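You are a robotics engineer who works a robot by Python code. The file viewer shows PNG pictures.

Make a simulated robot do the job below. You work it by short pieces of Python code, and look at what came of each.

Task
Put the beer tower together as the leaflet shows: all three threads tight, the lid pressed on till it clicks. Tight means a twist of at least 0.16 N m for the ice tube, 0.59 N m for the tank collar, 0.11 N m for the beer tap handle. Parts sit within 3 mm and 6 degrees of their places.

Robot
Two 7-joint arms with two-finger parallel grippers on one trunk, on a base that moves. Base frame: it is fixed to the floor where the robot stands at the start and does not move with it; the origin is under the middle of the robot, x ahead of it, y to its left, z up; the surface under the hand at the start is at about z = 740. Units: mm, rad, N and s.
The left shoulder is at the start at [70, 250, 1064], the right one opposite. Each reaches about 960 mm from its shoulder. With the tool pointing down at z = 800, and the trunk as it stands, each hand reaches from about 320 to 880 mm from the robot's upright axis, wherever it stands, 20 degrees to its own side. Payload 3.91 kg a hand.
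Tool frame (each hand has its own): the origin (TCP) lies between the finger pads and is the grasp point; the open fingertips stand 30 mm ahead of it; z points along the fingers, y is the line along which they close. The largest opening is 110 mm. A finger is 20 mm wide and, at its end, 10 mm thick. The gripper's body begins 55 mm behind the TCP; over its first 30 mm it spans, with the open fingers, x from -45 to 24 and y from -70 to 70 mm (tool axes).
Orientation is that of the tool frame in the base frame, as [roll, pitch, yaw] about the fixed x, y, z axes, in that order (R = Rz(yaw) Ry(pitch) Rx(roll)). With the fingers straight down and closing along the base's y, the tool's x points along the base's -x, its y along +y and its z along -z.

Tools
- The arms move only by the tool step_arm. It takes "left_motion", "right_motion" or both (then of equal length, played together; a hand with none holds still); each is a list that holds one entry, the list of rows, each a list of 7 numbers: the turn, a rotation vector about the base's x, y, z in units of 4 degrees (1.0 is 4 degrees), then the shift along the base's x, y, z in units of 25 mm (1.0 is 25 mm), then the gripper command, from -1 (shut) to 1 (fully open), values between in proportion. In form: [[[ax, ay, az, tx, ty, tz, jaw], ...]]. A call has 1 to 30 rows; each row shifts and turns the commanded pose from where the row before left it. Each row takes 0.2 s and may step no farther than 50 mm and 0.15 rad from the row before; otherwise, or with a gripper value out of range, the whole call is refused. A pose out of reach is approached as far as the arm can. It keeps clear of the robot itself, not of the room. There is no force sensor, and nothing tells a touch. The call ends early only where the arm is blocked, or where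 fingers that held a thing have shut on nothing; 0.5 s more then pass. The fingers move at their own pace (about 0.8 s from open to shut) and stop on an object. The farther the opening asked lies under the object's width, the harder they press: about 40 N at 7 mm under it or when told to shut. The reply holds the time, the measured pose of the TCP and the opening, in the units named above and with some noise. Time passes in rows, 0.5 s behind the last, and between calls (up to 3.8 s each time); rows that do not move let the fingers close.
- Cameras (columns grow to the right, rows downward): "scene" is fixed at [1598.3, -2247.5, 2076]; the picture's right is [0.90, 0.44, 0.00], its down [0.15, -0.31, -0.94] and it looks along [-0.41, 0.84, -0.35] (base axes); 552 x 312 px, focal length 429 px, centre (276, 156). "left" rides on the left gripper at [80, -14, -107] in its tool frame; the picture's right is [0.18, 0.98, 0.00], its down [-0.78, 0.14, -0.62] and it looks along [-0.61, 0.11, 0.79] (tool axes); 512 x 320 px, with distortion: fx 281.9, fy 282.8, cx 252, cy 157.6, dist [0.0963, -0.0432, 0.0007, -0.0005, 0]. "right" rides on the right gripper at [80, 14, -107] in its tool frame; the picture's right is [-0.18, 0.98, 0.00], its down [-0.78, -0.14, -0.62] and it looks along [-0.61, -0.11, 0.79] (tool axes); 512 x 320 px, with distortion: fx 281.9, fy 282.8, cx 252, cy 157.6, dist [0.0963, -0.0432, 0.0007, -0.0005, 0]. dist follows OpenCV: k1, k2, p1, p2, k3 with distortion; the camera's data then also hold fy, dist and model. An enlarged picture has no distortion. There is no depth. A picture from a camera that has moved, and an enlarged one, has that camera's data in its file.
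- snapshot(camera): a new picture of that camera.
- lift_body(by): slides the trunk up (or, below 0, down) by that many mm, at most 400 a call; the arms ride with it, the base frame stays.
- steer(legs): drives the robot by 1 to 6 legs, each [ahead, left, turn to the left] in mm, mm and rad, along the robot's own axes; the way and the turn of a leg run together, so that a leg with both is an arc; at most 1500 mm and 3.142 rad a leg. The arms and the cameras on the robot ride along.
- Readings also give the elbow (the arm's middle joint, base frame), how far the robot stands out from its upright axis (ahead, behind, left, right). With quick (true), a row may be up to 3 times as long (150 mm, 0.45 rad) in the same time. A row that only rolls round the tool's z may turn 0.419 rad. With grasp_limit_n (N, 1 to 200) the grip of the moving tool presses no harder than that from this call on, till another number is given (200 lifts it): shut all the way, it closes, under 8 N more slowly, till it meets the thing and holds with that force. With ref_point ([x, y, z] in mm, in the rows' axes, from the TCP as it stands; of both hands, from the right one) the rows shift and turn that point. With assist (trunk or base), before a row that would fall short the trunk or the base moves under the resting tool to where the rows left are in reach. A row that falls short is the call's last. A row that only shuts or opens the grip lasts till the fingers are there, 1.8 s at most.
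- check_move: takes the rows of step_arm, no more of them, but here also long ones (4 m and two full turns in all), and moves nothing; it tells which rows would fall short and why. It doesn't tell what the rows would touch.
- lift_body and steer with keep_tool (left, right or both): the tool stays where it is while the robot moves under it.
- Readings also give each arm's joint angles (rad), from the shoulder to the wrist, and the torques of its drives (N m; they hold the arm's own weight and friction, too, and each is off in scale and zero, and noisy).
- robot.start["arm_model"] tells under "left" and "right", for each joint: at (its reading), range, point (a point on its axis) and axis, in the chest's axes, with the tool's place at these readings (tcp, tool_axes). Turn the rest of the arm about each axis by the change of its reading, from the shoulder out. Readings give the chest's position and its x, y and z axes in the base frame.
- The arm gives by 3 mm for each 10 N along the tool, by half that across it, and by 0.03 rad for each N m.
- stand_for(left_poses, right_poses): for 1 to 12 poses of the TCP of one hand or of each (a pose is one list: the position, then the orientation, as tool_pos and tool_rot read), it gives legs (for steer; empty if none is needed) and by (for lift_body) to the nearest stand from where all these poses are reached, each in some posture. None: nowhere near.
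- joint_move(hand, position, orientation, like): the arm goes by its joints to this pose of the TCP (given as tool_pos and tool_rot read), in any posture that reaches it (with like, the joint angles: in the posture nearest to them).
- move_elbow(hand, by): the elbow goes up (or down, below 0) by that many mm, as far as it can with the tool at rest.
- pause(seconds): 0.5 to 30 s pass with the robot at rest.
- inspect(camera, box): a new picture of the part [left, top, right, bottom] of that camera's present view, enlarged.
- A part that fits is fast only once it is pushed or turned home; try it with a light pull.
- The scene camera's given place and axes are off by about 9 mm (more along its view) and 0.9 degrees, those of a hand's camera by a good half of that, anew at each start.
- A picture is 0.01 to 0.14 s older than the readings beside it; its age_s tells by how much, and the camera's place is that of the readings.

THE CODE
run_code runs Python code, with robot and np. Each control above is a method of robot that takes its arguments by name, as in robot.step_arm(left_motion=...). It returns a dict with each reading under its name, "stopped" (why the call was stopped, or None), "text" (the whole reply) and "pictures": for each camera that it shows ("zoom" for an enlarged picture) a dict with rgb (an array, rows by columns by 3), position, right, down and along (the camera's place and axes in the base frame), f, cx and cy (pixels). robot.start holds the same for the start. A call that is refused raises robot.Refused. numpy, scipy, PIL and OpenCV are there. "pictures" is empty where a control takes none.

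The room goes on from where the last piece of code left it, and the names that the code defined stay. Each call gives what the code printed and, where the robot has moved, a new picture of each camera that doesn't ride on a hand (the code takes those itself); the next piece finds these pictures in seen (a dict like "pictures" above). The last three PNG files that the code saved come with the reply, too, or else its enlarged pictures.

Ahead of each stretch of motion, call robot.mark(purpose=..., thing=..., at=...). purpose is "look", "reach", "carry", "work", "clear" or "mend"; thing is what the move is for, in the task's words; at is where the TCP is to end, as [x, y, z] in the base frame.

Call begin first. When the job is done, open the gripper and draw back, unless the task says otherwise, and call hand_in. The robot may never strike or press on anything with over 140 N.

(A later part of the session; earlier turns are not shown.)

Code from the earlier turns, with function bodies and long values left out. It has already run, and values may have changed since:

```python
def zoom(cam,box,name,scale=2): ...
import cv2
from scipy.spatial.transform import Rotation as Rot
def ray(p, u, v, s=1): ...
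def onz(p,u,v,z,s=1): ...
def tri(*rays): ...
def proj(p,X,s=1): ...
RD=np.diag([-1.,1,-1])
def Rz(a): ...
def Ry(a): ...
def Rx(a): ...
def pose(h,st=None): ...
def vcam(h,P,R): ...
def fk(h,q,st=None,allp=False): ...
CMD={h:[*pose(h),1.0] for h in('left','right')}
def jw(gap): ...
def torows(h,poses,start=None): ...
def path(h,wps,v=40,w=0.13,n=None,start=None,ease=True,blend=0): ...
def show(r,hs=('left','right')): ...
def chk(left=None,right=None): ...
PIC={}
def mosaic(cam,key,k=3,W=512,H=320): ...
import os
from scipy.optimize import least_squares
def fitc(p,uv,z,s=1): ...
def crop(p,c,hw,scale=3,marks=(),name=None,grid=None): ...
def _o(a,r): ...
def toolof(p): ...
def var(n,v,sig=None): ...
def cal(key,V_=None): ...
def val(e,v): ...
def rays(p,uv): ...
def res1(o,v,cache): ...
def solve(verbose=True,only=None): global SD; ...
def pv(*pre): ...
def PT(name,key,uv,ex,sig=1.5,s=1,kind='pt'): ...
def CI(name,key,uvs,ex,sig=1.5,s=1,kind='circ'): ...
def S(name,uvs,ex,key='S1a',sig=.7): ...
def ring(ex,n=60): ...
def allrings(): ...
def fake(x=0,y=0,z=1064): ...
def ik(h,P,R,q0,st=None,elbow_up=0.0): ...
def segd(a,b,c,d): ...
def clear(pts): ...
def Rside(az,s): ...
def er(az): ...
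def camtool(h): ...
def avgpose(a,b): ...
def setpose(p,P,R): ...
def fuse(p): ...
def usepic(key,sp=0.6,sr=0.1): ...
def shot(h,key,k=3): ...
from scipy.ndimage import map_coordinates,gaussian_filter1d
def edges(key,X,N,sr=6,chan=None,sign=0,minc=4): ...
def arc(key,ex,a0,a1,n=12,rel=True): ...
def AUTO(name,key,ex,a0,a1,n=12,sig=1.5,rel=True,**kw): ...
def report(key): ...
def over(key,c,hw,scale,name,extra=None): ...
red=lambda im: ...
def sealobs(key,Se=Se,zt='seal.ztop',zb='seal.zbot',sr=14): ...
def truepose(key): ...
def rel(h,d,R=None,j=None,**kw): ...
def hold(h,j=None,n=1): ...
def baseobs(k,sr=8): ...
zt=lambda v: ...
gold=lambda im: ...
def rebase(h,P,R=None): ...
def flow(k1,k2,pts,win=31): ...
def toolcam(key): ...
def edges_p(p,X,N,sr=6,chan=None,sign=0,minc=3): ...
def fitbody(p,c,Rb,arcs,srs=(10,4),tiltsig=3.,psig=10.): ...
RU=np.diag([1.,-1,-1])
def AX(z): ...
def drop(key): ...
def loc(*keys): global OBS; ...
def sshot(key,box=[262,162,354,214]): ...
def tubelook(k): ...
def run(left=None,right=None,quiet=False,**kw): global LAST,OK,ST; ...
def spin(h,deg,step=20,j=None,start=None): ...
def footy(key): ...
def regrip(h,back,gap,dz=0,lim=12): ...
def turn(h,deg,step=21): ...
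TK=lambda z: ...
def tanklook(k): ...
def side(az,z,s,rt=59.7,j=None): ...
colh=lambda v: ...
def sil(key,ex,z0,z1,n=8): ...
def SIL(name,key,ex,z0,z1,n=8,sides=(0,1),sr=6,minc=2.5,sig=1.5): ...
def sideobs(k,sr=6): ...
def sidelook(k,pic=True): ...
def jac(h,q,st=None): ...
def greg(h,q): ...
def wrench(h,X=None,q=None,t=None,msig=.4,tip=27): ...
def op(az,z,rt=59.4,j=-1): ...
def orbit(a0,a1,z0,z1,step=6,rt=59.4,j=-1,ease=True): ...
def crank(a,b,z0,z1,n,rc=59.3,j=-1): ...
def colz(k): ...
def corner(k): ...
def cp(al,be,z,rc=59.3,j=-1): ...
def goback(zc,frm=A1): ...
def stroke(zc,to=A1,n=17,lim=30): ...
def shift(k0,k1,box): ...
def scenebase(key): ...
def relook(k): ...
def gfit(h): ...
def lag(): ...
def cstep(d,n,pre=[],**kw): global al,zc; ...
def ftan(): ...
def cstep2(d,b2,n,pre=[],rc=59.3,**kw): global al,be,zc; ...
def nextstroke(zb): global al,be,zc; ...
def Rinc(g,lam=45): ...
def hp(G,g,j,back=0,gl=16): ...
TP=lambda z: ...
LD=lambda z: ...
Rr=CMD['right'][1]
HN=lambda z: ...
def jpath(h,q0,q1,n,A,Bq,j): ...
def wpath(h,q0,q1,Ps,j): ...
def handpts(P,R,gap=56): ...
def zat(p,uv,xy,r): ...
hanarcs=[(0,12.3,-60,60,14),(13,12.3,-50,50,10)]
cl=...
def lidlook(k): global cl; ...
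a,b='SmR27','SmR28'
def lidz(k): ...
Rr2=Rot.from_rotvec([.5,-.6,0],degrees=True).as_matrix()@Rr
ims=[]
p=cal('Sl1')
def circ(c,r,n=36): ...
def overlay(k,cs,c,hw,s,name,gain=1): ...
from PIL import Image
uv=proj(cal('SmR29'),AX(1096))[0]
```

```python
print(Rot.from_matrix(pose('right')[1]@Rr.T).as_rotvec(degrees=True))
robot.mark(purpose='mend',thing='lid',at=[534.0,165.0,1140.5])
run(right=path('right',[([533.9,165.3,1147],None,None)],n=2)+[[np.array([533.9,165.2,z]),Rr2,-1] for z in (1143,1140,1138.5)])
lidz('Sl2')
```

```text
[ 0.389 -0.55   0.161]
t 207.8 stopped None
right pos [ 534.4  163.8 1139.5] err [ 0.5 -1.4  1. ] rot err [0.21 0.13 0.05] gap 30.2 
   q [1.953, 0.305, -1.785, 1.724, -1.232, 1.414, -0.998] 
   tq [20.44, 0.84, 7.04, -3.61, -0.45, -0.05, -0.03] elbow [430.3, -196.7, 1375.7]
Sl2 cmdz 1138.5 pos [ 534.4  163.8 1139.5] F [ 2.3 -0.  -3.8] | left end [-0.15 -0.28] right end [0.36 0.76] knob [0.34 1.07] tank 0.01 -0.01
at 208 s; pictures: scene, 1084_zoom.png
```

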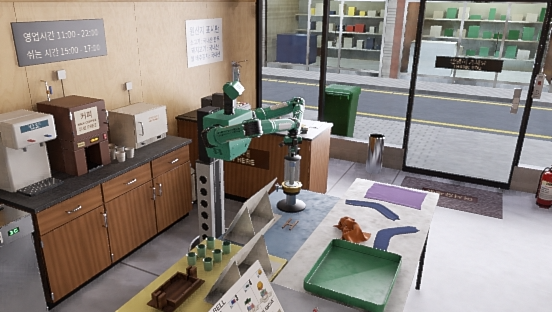

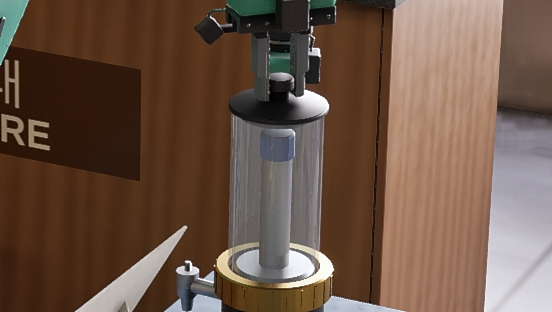

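```python
robot.mark(purpose='work',thing='lid',at=[534.0,164.8,1139.2])
run(right=path('right',[([534.0,164.9,1122],None,None)],n=5))
lidz('Sl3')
for k in ['SmR24','SmR25','SmR27','Sl2','Sl3']:
    a,b='SmR26',k
    print(k,'lid',shift(a,b,(222,95,335,127)).round(2),'L',shift(a,b,(222,88,250,118)).round(2),'R',shift(a,b,(308,88,335,120)).round(2),'front',shift(a,b,(250,115,305,128)).round(2))
```

```text
t 209.0 stopped None
right pos [ 533.9  165.4 1138.7] err [-0.1  0.5 16.7] rot err [ 0.21 -0.27  0.05] gap 30.2 
   q [1.957, 0.305, -1.798, 1.724, -1.232, 1.4, -1.002] 
   tq [6.52, -1.84, -4.39, 1.66, -0.19, 0.0, 0.03] elbow [431.1, -192.9, 1380.9]
Sl3 cmdz 1122.0 pos [ 533.9  165.4 1138.7] F [ -0.   -0.9 -35. ] | left end [0.02 0.09] right end [-0.  0.] knob [-0.14  0.02] tank 0.01 -0.01
SmR24 lid [ 0.35 -0.89] L [ 0.41 -0.81] R [ 0.4 -0.9] front [ 0.39 -0.91]
SmR25 lid [-0.01 -0.01] L [0.   0.03] R [-0.01 -0.  ] front [-0.03 -0.01]
SmR27 lid [-0.01  0.01] L [0.01 0.  ] R [-0.    0.02] front [-0.02  0.  ]
Sl2 lid [ 0.23 -0.84] L [ 0.18 -0.89] R [ 0.27 -0.72] front [ 0.43 -0.93]
Sl3 lid [-0. -0.] L [-0.    0.01] R [-0.  0.] front [-0.02 -0.01]
at 209 s; pictures: scene, 1087_zoom.png
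```

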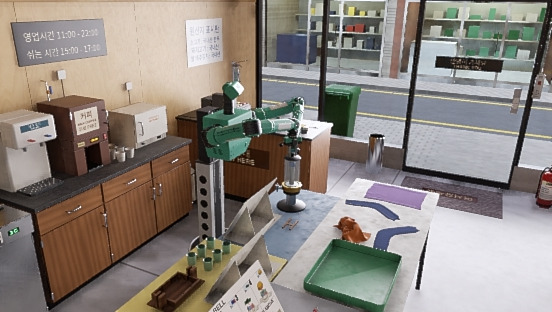

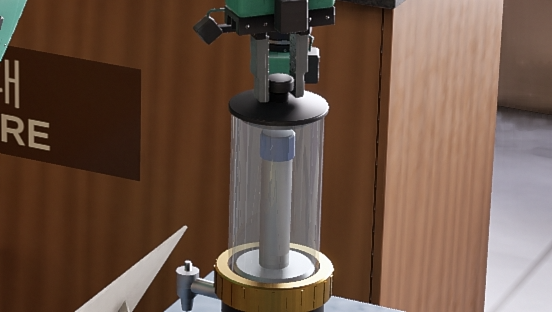

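```python
robot.mark(purpose='work',thing='lid',at=[534.0,165.0,1139.3])
run(right=[[np.array([533.9,165.1,z]),Rr2,-1] for z in (1126,1131,1135,1137.5,1138.8)])
lidz('Sl4');a,b='SmR26','Sl4';print('lid',shift(a,b,(222,95,335,127)).round(2))
```

```text
t 210.2 stopped None
right pos [ 534.   165.3 1138.7] err [ 0.1  0.2 -0.1] rot err [ 0.42 -0.15  0.1 ] gap 30.2 
   q [1.96, 0.309, -1.792, 1.733, -1.232, 1.401, -0.997] 
   tq [24.16, 3.09, 8.59, -4.16, -0.59, 0.58, 0.01] elbow [433.8, -195.9, 1376.9]
Sl4 cmdz 1138.8 pos [ 534.   165.3 1138.7] F [ 1.4 -4.   3.5] | left end [-0.01 -0.13] right end [ 0.02 -0.03] knob [-0.07  0.08] tank 0.01 -0.01
lid [ 0.02 -0.01]
at 210 s; pictures: scene, 1090_zoom.png
```

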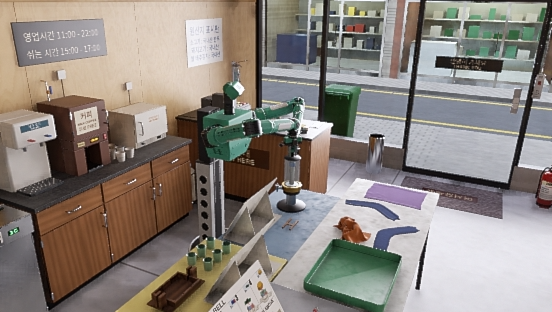

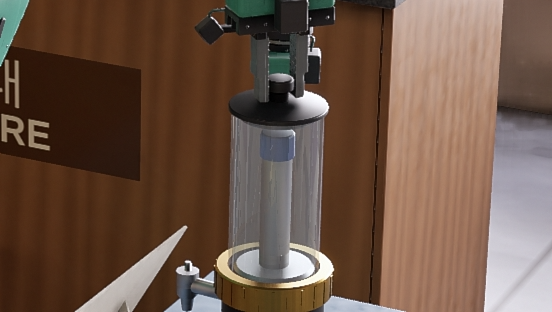

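```python
print(hanarcs)
p=cal('S12')
full=robot.snapshot(camera='scene')['pictures']['scene']
zoom('scene',[255,105,347,157],'a.png',2)
for yaw in (0,20,40,60):
    R=Rz(yaw)@RD;P=np.array([400,-80,1200.]);C=P+R@np.array([80,14,-107.]);d=R.T@(TP(880)-C)
    x,y,z=d@[-.18,.98,0],d@[-.78,-.14,-.62],d@[-.61,-.11,.79];print(yaw,(252+282*x/z).round(),(158+282*y/z).round())
```

```text
[(0, 12.3, -60, 60, 14), (13, 12.3, -50, 50, 10)]
0 444.0 -6.0
20 414.0 61.0
40 375.0 108.0
60 332.0 139.0
at 210 s; pictures: a.png
```

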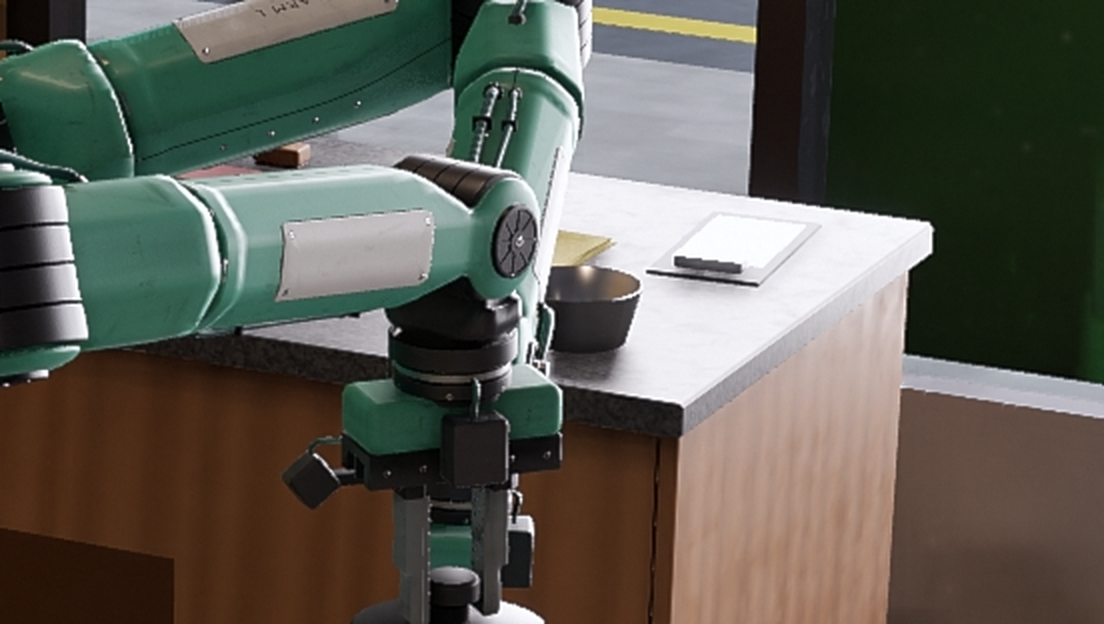

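```python
Rh=Rz(40)@RD;hb=np.array([-.6,-.15,70.7])
Pt=TP(895)-Rh@hb;print(Pt)
o=[[CMD['right'][0]+[0,0,-1],Rr2,jw(58)]]*2
pr=o+path('right',[([534,165,1195],None,None),([400,-80,1200],Rz(20)@RD,None)],start=o[-1],v=38,w=.14,blend=.6)
pl=path('left',[([405,255,977],Rh,None),([409,195,970],None,None),(Pt,None,None)],v=28,blend=.5)
pl=hold('left',n=len(pr)-len(pl)+3)+pl
print(len(pr),len(pl))
pr=pr+[pr[-1]]*(len(pl)-len(pr))
r=chk(left=pl,right=pr)
if 'every row is in reach' in r['text']:
    robot.mark(purpose='clear',thing='lid',at=[400,-80,1200])
    run(left=pl[:7],right=pr[:7],quiet=True) if False else None
    print([ (a[0].round(),b[0].round()) for a,b in zip(pl,pr)])
```

```text
[422.644 173.929 965.7  ]
13 16
every row is in reach
[(array([440., 385., 985.]), array([ 534.,  165., 1138.])), (array([440., 385., 985.]), array([ 534.,  165., 1138.])), (array([440., 385., 985.]), array([ 534.,  165., 1156.])), (array([440., 385., 985.]), array([ 532.,  161., 1187.])), (array([440., 385., 985.]), array([ 519.,  138., 1196.])), (array([440., 385., 985.]), array([ 503.,  109., 1196.])), (array([440., 385., 985.]), array([ 487.,   80., 1197.])), (array([436., 372., 984.]), array([ 472.,   51., 1197.])), (array([429., 345., 983.]), array([ 456.,   22., 1198.])), (array([422., 318., 981.]), array([ 440.,   -7., 1199.])), (array([415., 292., 979.]), array([ 424.,  -36., 1199.])), (array([408., 265., 978.]), array([ 408.,  -65., 1200.])), (array([406., 238., 975.]), array([ 400.,  -80., 1200.])), (array([408., 211., 972.]), array([ 400.,  -80., 1200.])), (array([415., 185., 968.]), array([ 400.,  -80., 1200.])), (array([423., 174., 966.]), array([ 400.,  -80., 1200.]))]
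at 210 s; pictures: scene
```

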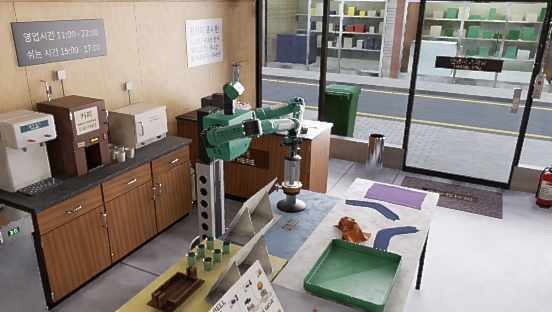

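```python
robot.mark(purpose='clear',thing='lid',at=[400,-80,1200])
run(right=pr[:13])
robot.mark(purpose='carry',thing='beer tap handle',at=Pt.round(1).tolist())
run(left=pl[7:])
sshot('Sl5',[246,140,338,192]);print('lid',shift('SmR26','Sl5',(222,100,250,118)).round(2),shift('SmR26','Sl5',(250,115,305,128)).round(2))
m=shot('left','mL45')
sshot('S13');crop(PIC['S13'],(130,100),(120,100),4,[],'a.png',20)
```

```text
t 214.2 stopped None
right pos [ 400.8  -79.2 1198.9] err [ 0.8  0.8 -1.1] rot err [ 0.17  0.31 -0.03] gap 58.3 
   q [2.033, 1.028, -1.592, 2.272, -1.141, 1.698, -2.218] 
   tq [13.51, -5.25, 6.63, -3.95, -0.05, -0.05, 0.02] elbow [271.4, -426.2, 1337.1]
t 217.0 stopped None
left pos [420.4 171.9 970. ] err [-2.2 -2.   4.3] rot err [-0.24  0.25  0.03] gap 26.1 
   q [1.792, 0.304, -2.007, 2.077, 1.585, -1.145, 2.419] 
   tq [21.99, 1.6, 8.28, -0.91, -0.01, 0.02, -0.12] elbow [448.0, 510.4, 1313.7]
lid [-2.48 -0.47] [-3.62  0.75]
axis spread 1.1102230246251565e-16 pos spread [0. 0. 0.]
mL45 cam-cmd [-0.7 -2.7  3.2] [-0.14  0.14 -0.  ]
at 217 s; pictures: scene, mL45.png, a.png
```

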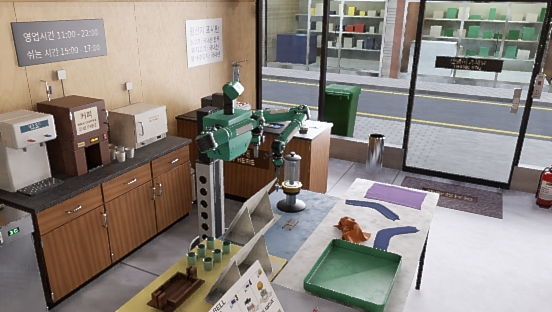

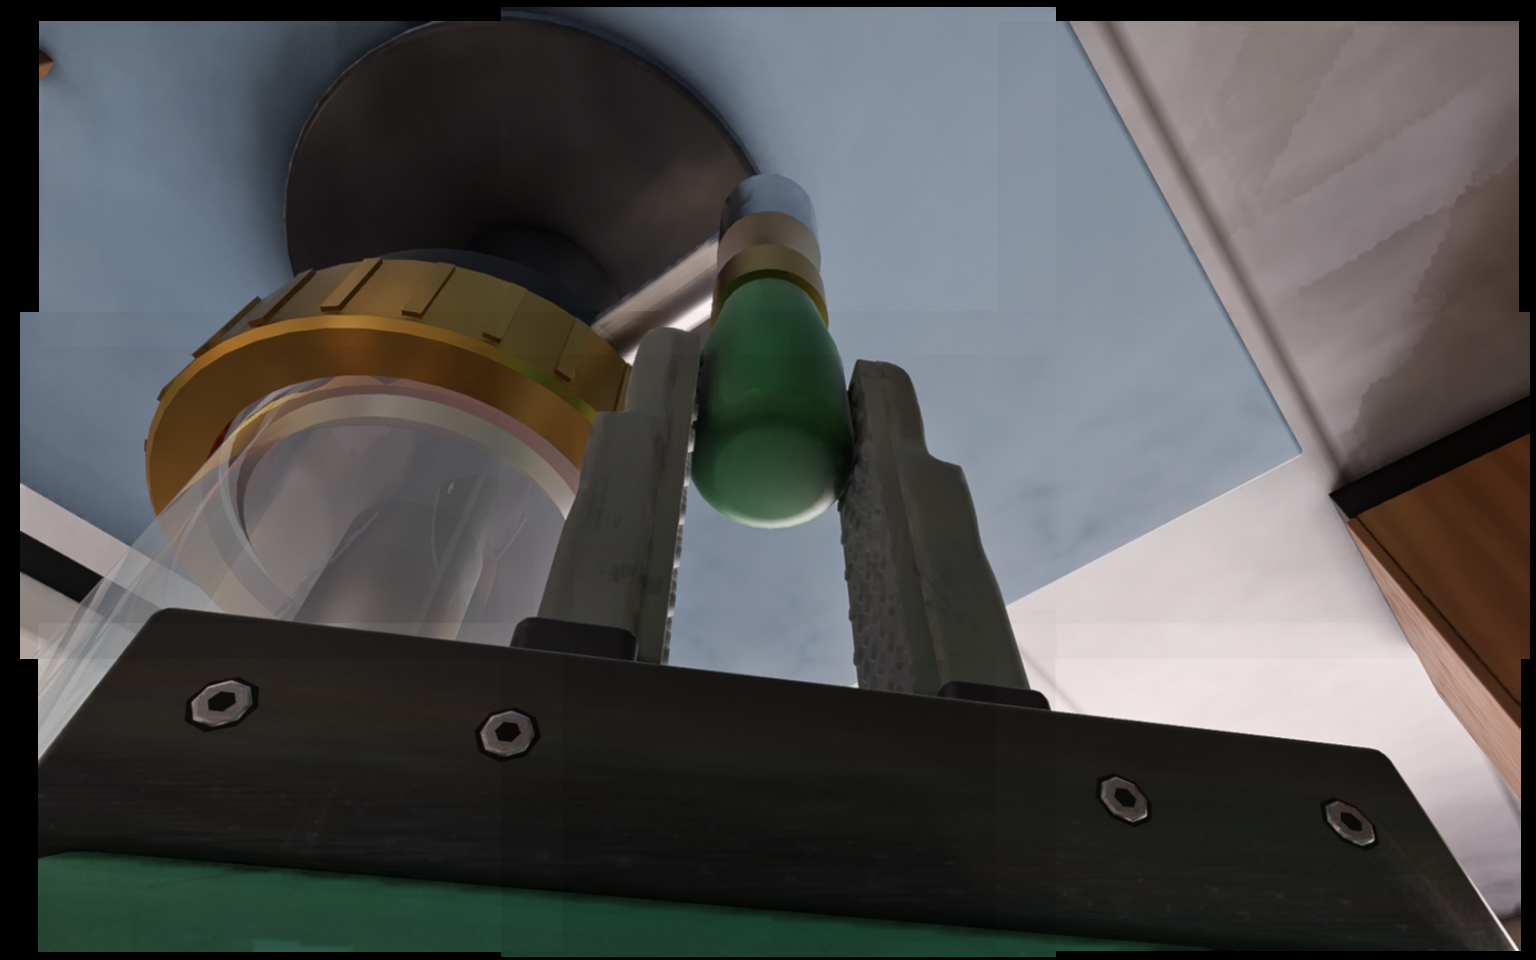

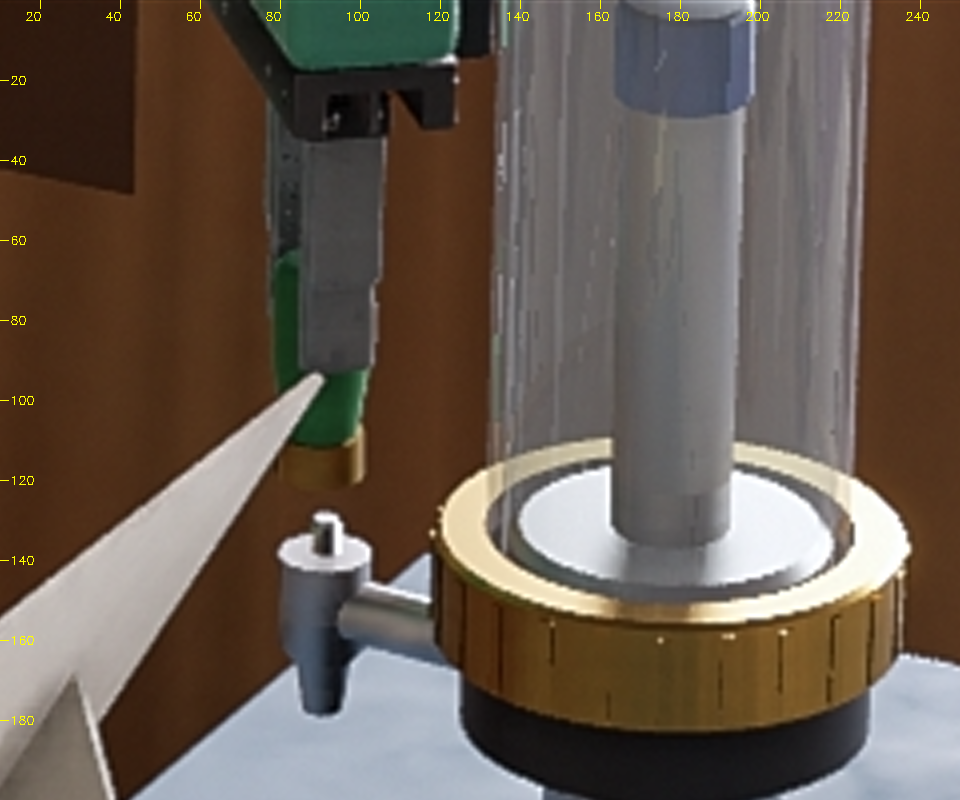

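```python
uv=proj(cal('SmR29'),AX(1096))[0]
overlay('Sl5',[(circ(AX(1094),55.1),(255,255,0))],uv,(60,40),8,'b.png',.6)
def hanlook(k,draw=True):
    global hb,tt
    m=PIC[k];q=toolcam(k);P,R=toolof(m)
    hb,_,U1,e1=fitbody(q,hb,RU,hanarcs,srs=(7,4),tiltsig=.1,psig=1)
    t0=R.T@(TP(873.5)-P)
    tt,_,U2,e2=fitbody(q,t0,R.T@np.eye(3),[(0,12.9,-70,70,16)],srs=(7,4),tiltsig=.05,psig=1)
    print('P',P.round(1),'handle',hb.round(2),round(e1,2),'tap pred',t0.round(2),'fit',tt.round(2),round(e2,2),'handle->tap world',(R@(tt-hb)).round(2),'tap world',(P+R@tt).round(1))
    if draw: crop(m,(768,250),(100,90),4,[(U1,(255,0,0)),(U2,(0,255,255))],'a.png')
hanlook('mL45')
z=zoom('right',[371,34,457,88],'c.png',2)
```

```text
P [421.2 171.5 969.5] handle [-0.62 -0.07 70.75] 0.23 tap pred [-3.73  0.76 95.94] fit [-3.14  0.34 95.92] 0.18 handle->tap world [  1.59   1.85 -25.19] tap world [423.  173.5 873.5]
at 217 s; pictures: b.png, a.png, c.png
```

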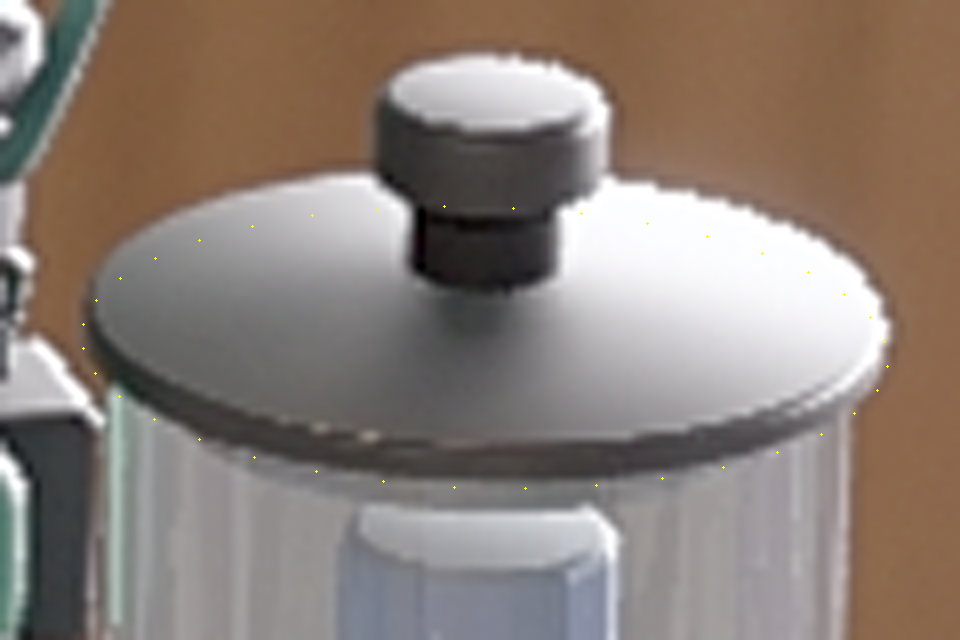

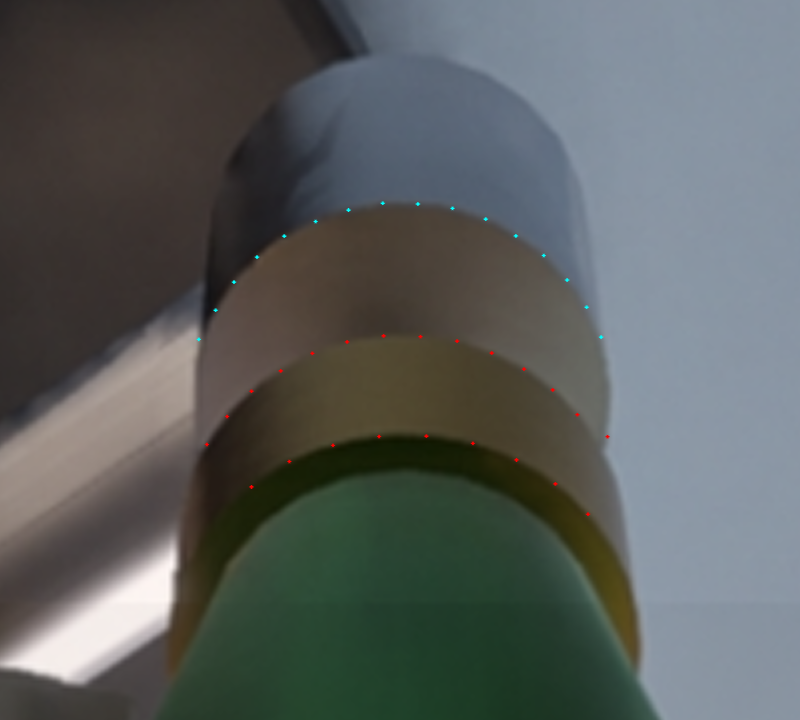

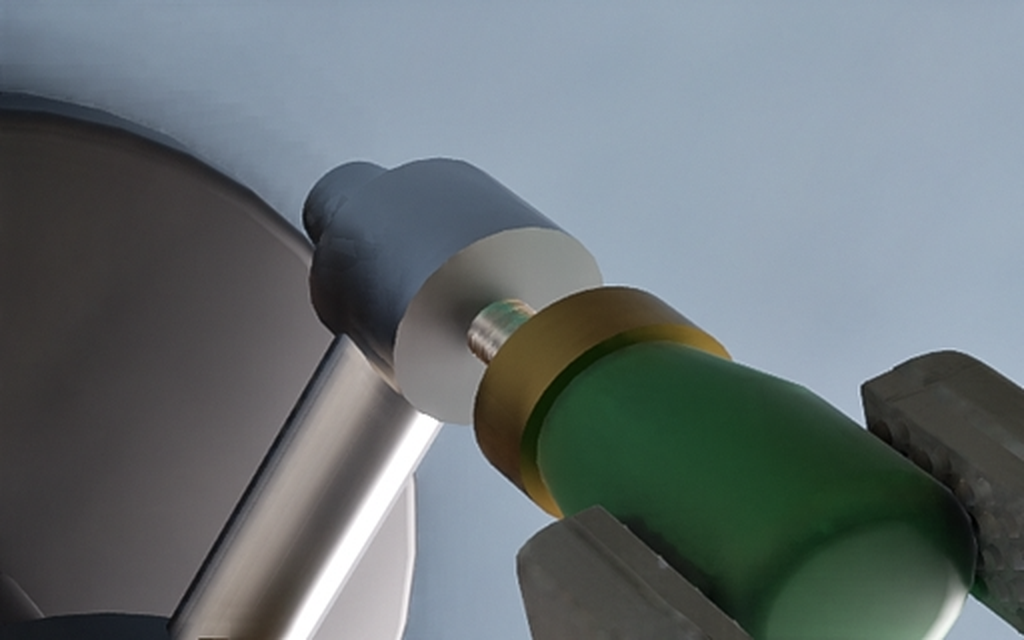

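```python
def rview(draw=True,dzguess=None):
    z=robot.inspect(camera='right',box=[371,34,457,88])['pictures']['zoom']
    z={k:(np.array(v,float) if k in('position','right','down','along') else v) for k,v in z.items()}
    return z
z=rview()
# first guess of the tap top from the picture
X=onz(z,498/2,326/2,873.5);print(X)
TR,_,U2,e2=fitbody(z,X,np.eye(3),[(0,12.9,-95,95,24)],srs=(8,4),tiltsig=.5,psig=2);print(TR,e2)
def tri(k,draw=True):
    global TR
    hanlook(k,False);P,R=toolof(PIC[k]);dL=R@(tt-hb);z=rview()
    TR,_,U2,e2=fitbody(z,TR,np.eye(3),[(0,12.9,-75,75,20)],srs=(10,4),tiltsig=.1,psig=1)
    HR,_,U1,e1=fitbody(z,TR-dL,np.eye(3),[(0,12.3,-75,75,18),(13,12.3,-50,50,10)],srs=(8,4),tiltsig=.1,psig=1)
    dR=TR-HR
    uL=R@(hb-toolcam(k)['position']);uL/=np.linalg.norm(uL);uR=HR-z['position'];uR/=np.linalg.norm(uR)
    A=[np.eye(3)-np.outer(u,u) for u in (uL,uR)]
    d=np.linalg.solve(A[0]+A[1],A[0]@dL+A[1]@dR)
    print('dR',dR.round(2),round(e1,2),round(e2,2),'tri',d.round(2),'res',(A[0]@(d-dL)).round(2))
    if draw: crop(z,(276,175),(130,90),4,[(U1,(255,0,0)),(U2,(0,255,255))],'a.png')
    return d
d=tri('mL45')
```

```text
[432.684 172.426 873.5  ]
[432.82  172.347 873.526] 0.2193445754446485
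P [421.2 171.5 969.5] handle [-0.64 -0.07 70.8 ] 0.24 tap pred [-3.73  0.76 95.94] fit [-3.14  0.34 95.92] 0.18 handle->tap world [  1.57   1.84 -25.13] tap world [423.  173.5 873.5]
dR [  1.36   1.99 -25.09] 0.02 0.1 tri [  1.24   1.53 -24.33] res [-0.08 -0.01 -0.03]
at 217 s; pictures: a.png
```

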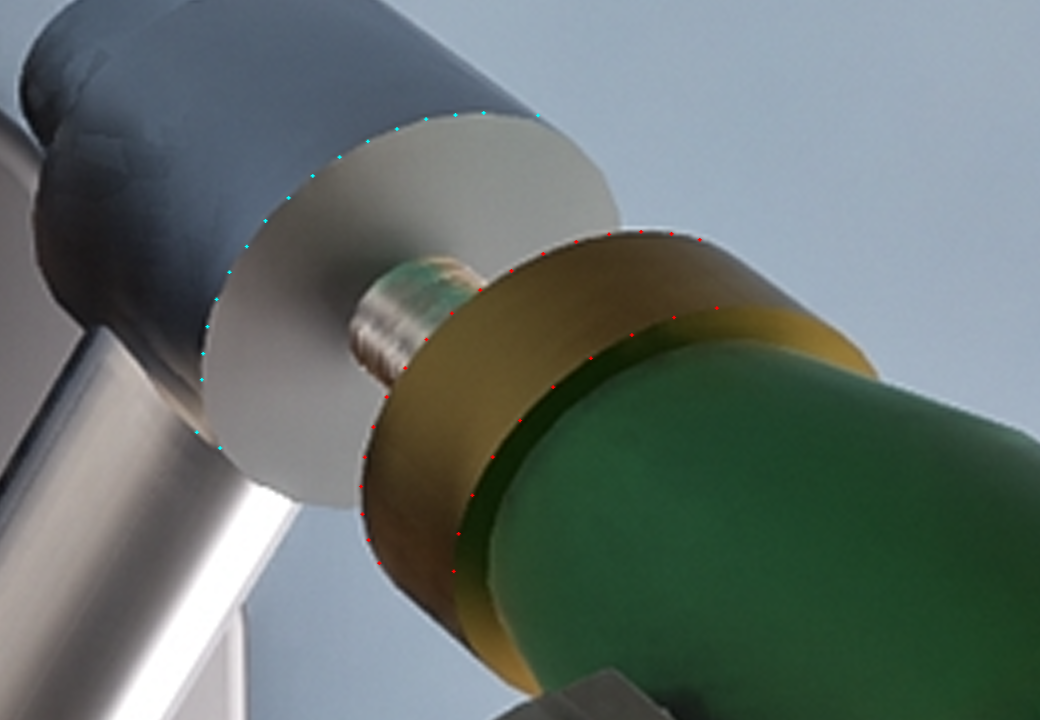

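```python
robot.mark(purpose='carry',thing='beer tap handle',at=[422.6,173.2,950])
run(left=rel('left',[1.0,1.2,-10.5],n=3))
shot('left','mL46');os.remove('mL46.png');d=tri('mL46');print(wrench('left',tip=70))
```

```text
t 217.9 stopped None
left pos [423.5 174.1 957.8] err [-0.1 -1.   2.6] rot err [-0.16  0.24 -0.03] gap 26.1 
   q [1.772, 0.305, -2.023, 2.068, 1.559, -1.134, 2.417] 
   tq [22.13, 1.38, 8.56, -0.59, -0.06, 0.12, -0.04] elbow [449.6, 512.0, 1306.3]
axis spread 1.1102230246251565e-16 pos spread [0. 0. 0.]
mL46 cam-cmd [ 2.2 -2.2  1.8] [-0.09  0.13  0.05]
P [424.7 173.5 957.4] handle [-0.73 -0.07 70.97] 0.18 tap pred [ 0.38  1.45 83.9 ] fit [ 0.21 -0.28 83.7 ] 0.21 handle->tap world [ -0.62  -0.79 -12.72] tap world [424.5 173.  873.7]
dR [ -0.77  -0.73 -12.7 ] 0.19 0.11 tri [ -0.8   -0.95 -12.33] res [-0.06 -0.01 -0.02]
(array([-0.1,  0.1,  1.1]), array([-0.11, -0.11,  0.03]), 0.02)
at 218 s; pictures: scene, a.png
```

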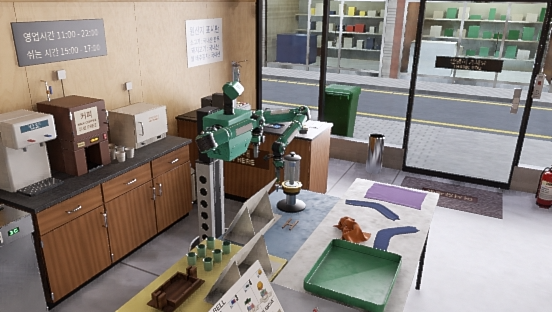

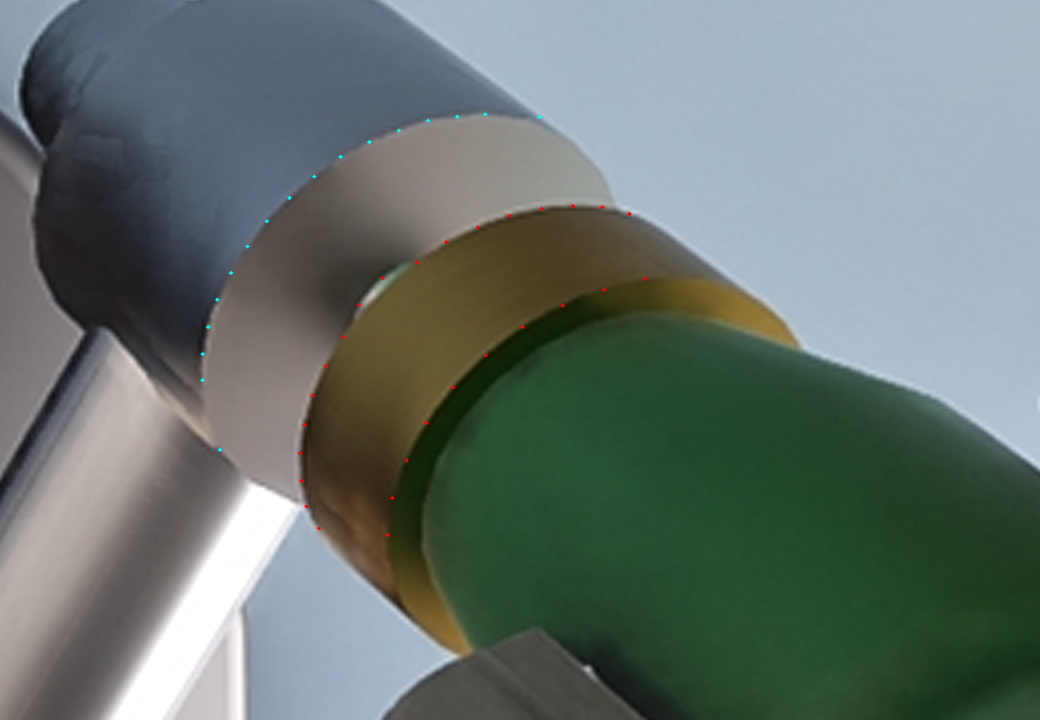

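```python
P0=CMD['left'][0].copy()
run(left=[[P0+d_,Rh,-1] for d_ in ([-.9,-1.1,-1.5],[-.9,-1.2,-4],[-.9,-1.2,-6.5],[-.9,-1.2,-8.5])])
shot('left','mL47');os.remove('mL47.png');d=tri('mL47');print(wrench('left',tip=70))
```

```text
t 218.9 stopped None
left pos [422.2 172.1 955. ] err [-0.5 -1.8  8.3] rot err [-0.18  0.07  0.03] gap 26.1 
   q [1.765, 0.298, -2.023, 2.061, 1.552, -1.133, 2.419] 
   tq [16.36, -0.03, 3.59, -1.5, -0.1, -0.05, -0.13] elbow [452.7, 507.1, 1303.8]
axis spread 1.1102230246251565e-16 pos spread [0. 0. 0.]
mL47 cam-cmd [ 2.7 -1.8  7.5] [-0.09  0.04 -0.04]
P [423.8 172.1 954.6] handle [-0.79 -0.12 71.14] 0.24 tap pred [-1.04  2.09 81.08] fit [-1.5   1.49 80.73] 0.17 handle->tap world [-0.5   1.66 -9.6 ] tap world [423.9 174.  873.8]
dR [-0.5   1.44 -9.8 ] 0.1 0.11 tri [ -0.18   2.09 -10.82] res [-0.04 -0.01 -0.01]
(array([  1.2,  -0.9, -15.2]), array([ 0.3 ,  0.16, -0.05]), 0.04)
at 219 s; pictures: scene, a.png
```

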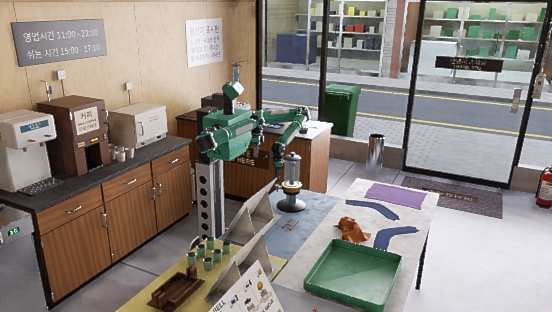

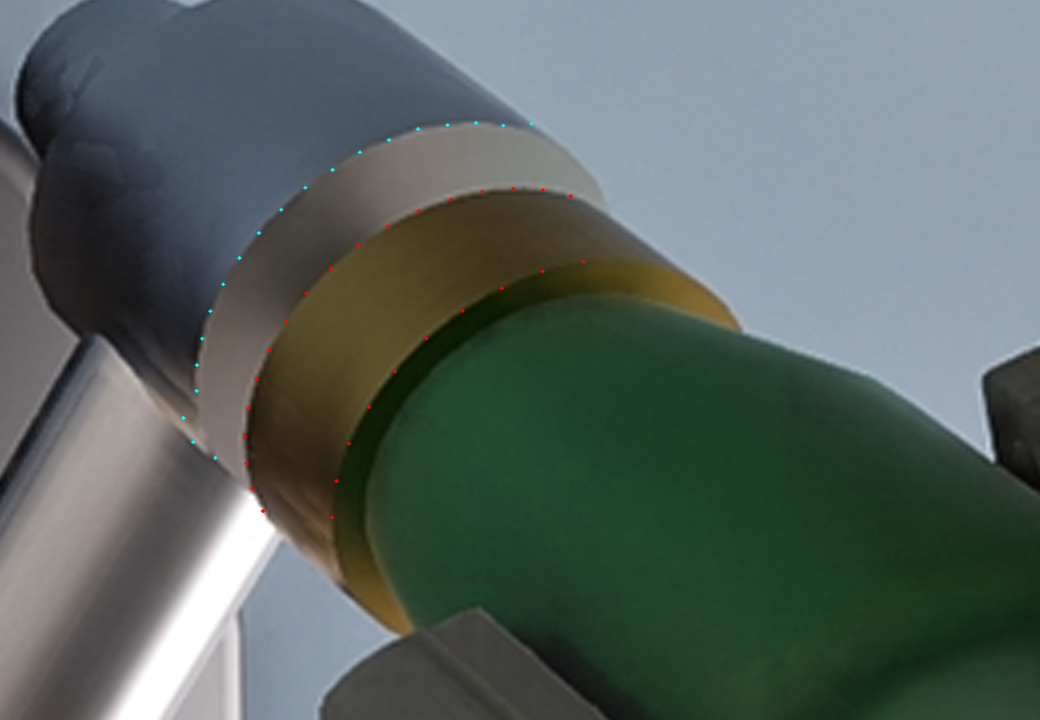

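```python
scenebase('S14');print('tube top',shift('S13','S14',(158,2,204,34)).round(2),'tap',shift('S13','S14',(76,145,106,182)).round(2))
robot.mark(purpose='mend',thing='beer tap handle',at=[422.4,173.8,953])
P0=CMD['left'][0].copy()
run(left=[[P0+d_,Rh,-1] for d_ in ([0,.3,3],[-.1,1.0,4.7])])
shot('left','mL48');os.remove('mL48.png');d=tri('mL48');print(wrench('left',tip=70))
scenebase('S15');print('tube top',shift('S13','S15',(158,2,204,34)).round(2),'tap',shift('S13','S15',(76,145,106,182)).round(2))
```

```text
ref [11.03  4.16] plate [1.51 0.28] [534.7 163.9] tap [ 2.93 -0.85] [423.1 174.3] az 174.7
tube top [-0.    0.02] tap [ 0.01 -0.01]
t 219.4 stopped None
left pos [422.4 172.4 955. ] err [-0.2 -2.5  3.6] rot err [-0.33  0.25  0.14] gap 26.1 
   q [1.765, 0.302, -2.023, 2.065, 1.552, -1.131, 2.419] 
   tq [20.01, 1.44, 5.25, -0.66, 0.04, -0.54, -0.07] elbow [449.9, 510.0, 1301.5]
axis spread 1.1102230246251565e-16 pos spread [0. 0. 0.]
mL48 cam-cmd [ 1.6 -3.1  2.6] [-0.27  0.13 -0.1 ]
P [423.3 172.1 954.5] handle [-0.84 -0.09 71.26] 0.2 tap pred [-1.72  1.82 80.98] fit [-1.54  1.5  80.86] 0.16 handle->tap world [-0.52  1.62 -9.61] tap world [423.3 173.8 873.6]
dR [-0.54  1.39 -9.88] 0.09 0.11 tri [ -0.18   2.1  -10.99] res [-0.06 -0.01 -0.02]
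(array([ 0.2,  2.3, -5.8]), array([-0.01, -0.02,  0.  ]), -0.26)
ref [10.91  4.2 ] plate [1.52 0.27] [534.7 163.9] tap [ 2.93 -0.85] [423.1 174.3] az 174.7
tube top [-0.01  0.01] tap [ 0.   -0.01]
at 219 s; pictures: scene, a.png
```

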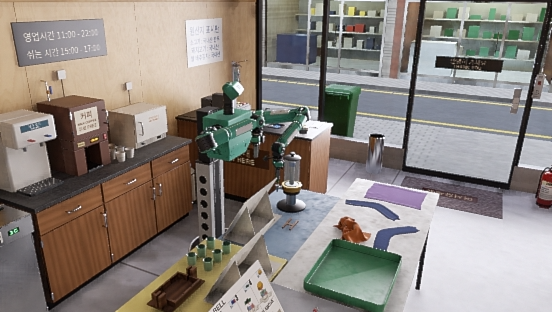

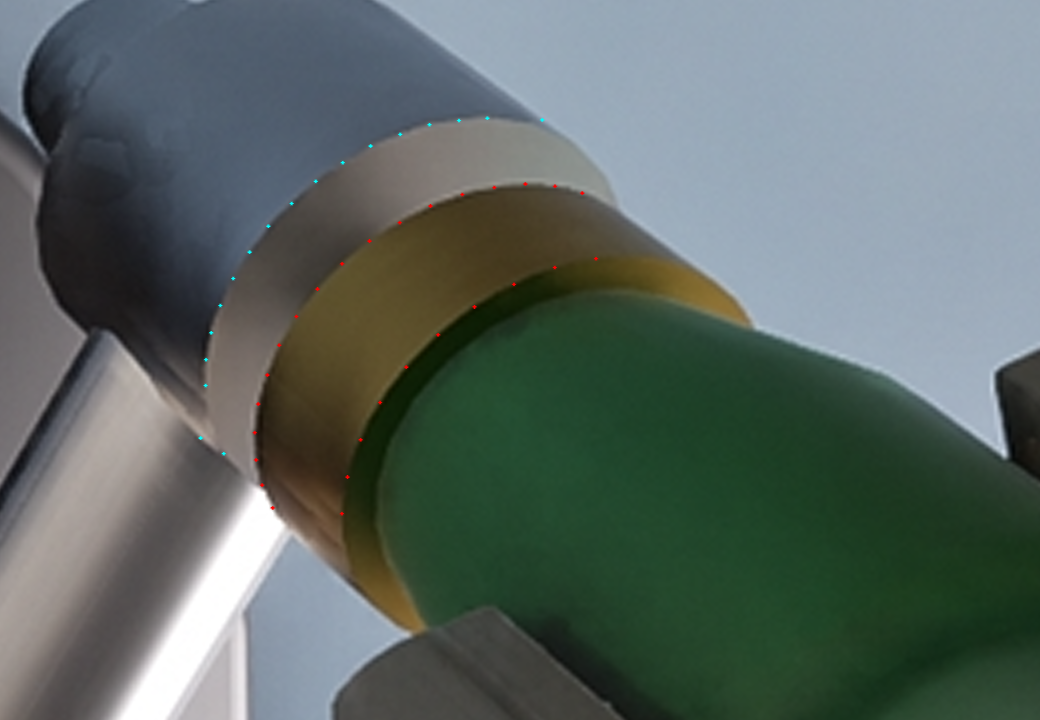

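```python
hb=np.array([-.62,-.08,70.75])
P0=CMD['left'][0].copy()
run(left=[[P0+d_,Rh,-1] for d_ in ([-.1,.4,1.5],)])
shot('left','mL49');os.remove('mL49.png');d=tri('mL49');print(wrench('left',tip=70))
```

```text
t 219.9 stopped None
left pos [422.7 174.6 954.1] err [ 0.2 -0.7  1.2] rot err [-0.28  0.37  0.14] gap 26.1 
   q [1.765, 0.307, -2.025, 2.065, 1.553, -1.131, 2.416] 
   tq [21.71, 1.61, 8.17, -1.32, -0.14, -0.25, -0.07] elbow [450.4, 512.2, 1302.6]
axis spread 1.1102230246251565e-16 pos spread [0. 0. 0.]
mL49 cam-cmd [ 1.9 -2.   0.7] [-0.25  0.35  0.04]
P [423.6 174.  953.9] handle [-0.66 -0.09 70.84] 0.17 tap pred [-0.48  0.4  80.35] fit [-0.14 -0.   80.32] 0.17 handle->tap world [-0.51 -0.31 -9.47] tap world [423.2 173.7 873.5]
dR [-0.64 -0.32 -9.52] 0.08 0.11 tri [-0.58 -0.32 -9.49] res [-0.07 -0.01 -0.02]
(array([1.2, 0.7, 0.1]), array([0.07, 0.08, 0.01]), -0.09)
at 220 s; pictures: scene, a.png
```

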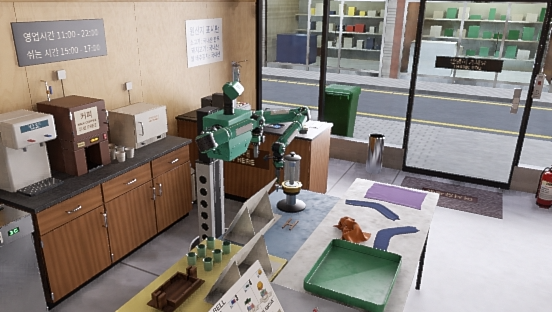

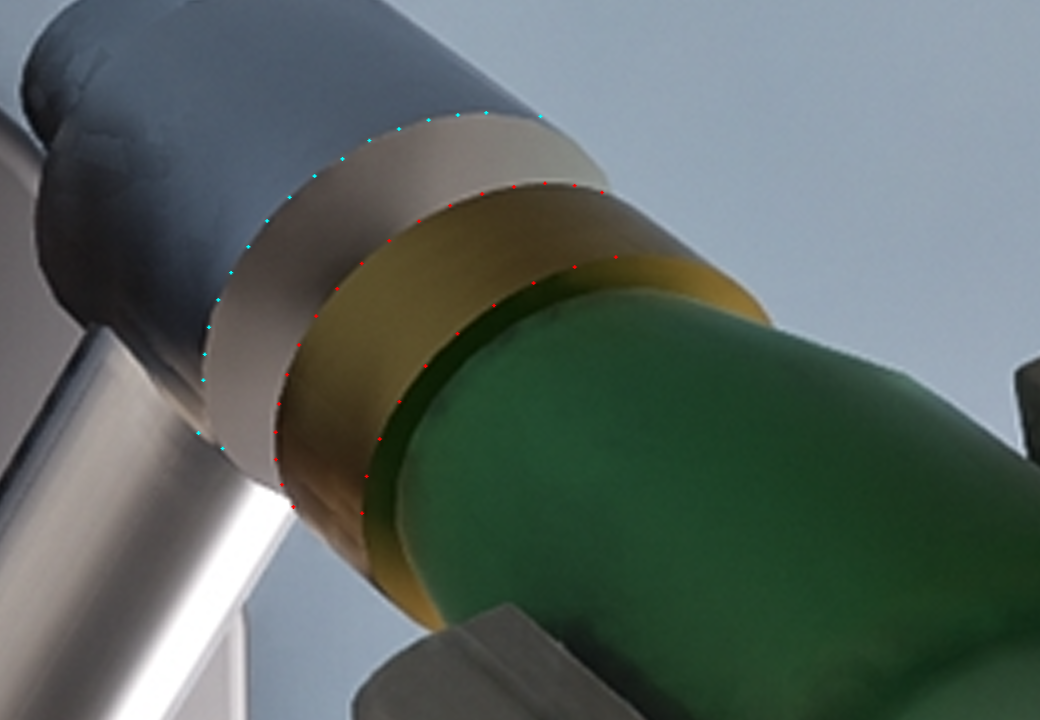

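```python
robot.mark(purpose='carry',thing='beer tap handle',at=[422.5,174.2,949.5])
run(left=rel('left',[-.2,-.2,-5],n=3))
shot('left','mL50');os.remove('mL50.png');d=tri('mL50');print(wrench('left',tip=70))
```

```text
t 220.8 stopped None
left pos [422.4 173.4 950.5] err [ 0.1 -1.7  2.6] rot err [0.01 0.31 0.08] gap 26.2 
   q [1.758, 0.298, -2.028, 2.063, 1.541, -1.131, 2.426] 
   tq [21.69, 0.22, 9.11, -0.66, -0.14, 0.96, -0.04] elbow [450.5, 511.9, 1300.5]
axis spread 1.1102230246251565e-16 pos spread [0. 0. 0.]
mL50 cam-cmd [ 2.5 -1.5  1.8] [0.07 0.21 0.01]
P [423.6 173.5 950.1] handle [-0.65 -0.09 70.86] 0.12 tap pred [-0.35  0.55 76.6 ] fit [-1.19  0.35 76.08] 0.21 handle->tap world [ 0.1   0.69 -5.21] tap world [424.  174.6 874. ]
dR [ 0.03  0.61 -5.31] 0.12 0.19 tri [ 0.17  0.83 -5.64] res [-0.05 -0.01 -0.02]
(array([-0.1, -3.2, -0.8]), array([-0.09, -0.07,  0.03]), 0.4)
at 221 s; pictures: scene, a.png
```

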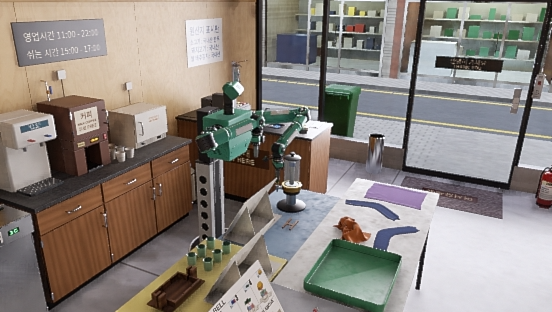

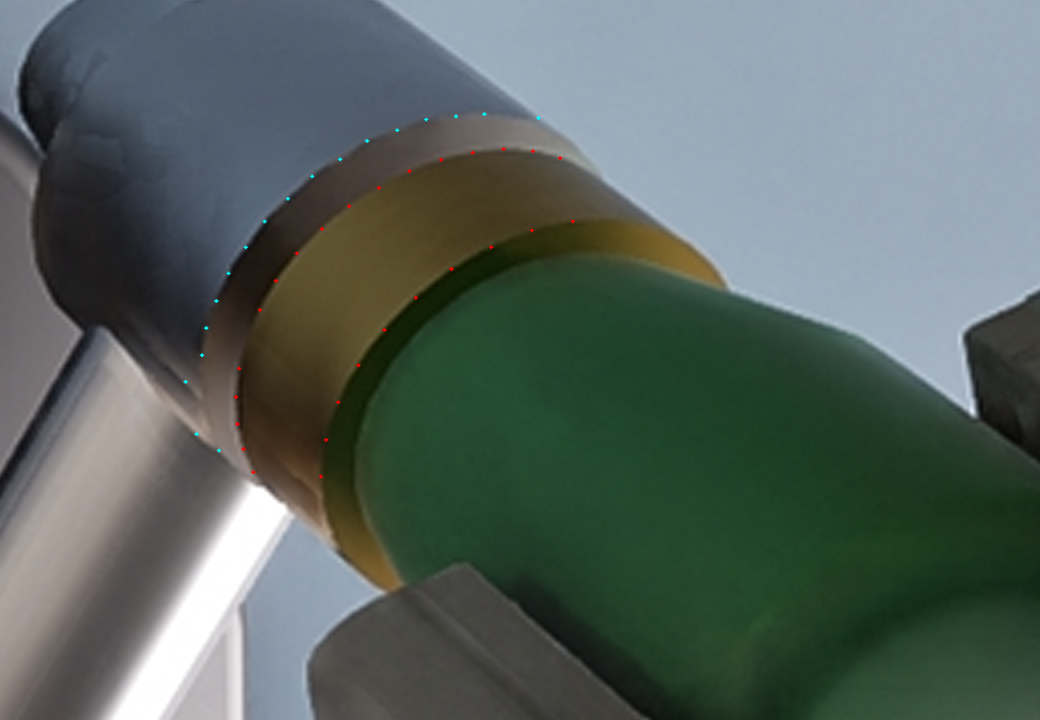

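```python
run(left=rel('left',[0,.7,-2.6],n=2))
shot('left','mL51');os.remove('mL51.png');d=tri('mL51');print(wrench('left',tip=70))
```

```text
t 221.4 stopped None
left pos [422.  174.3 948. ] err [-0.3 -1.5  2.7] rot err [-0.07  0.31  0.03] gap 26.1 
   q [1.752, 0.3, -2.032, 2.061, 1.539, -1.129, 2.423] 
   tq [20.9, 0.65, 8.15, -1.34, -0.22, 0.04, -0.12] elbow [451.6, 509.8, 1295.1]
axis spread 1.1102230246251565e-16 pos spread [0. 0. 0.]
mL51 cam-cmd [ 1.1 -3.3  3. ] [-0.17  0.29 -0.03]
P [422.7 173.4 948.2] handle [-0.49 -0.09 70.78] 0.06 tap pred [-1.27  0.18 74.67] fit [-0.75 -0.08 74.57] 0.19 handle->tap world [ 0.18  0.17 -3.8 ] tap world [423.  173.7 873.6]
dR [ 0.06  0.24 -3.82] 0.14 0.16 tri [ 0.02  0.04 -3.47] res [-0.05 -0.01 -0.02]
(array([ 1.2, -1.2, -2.1]), array([ 0.26,  0.06, -0.05]), 0.08)
at 221 s; pictures: scene, a.png
```

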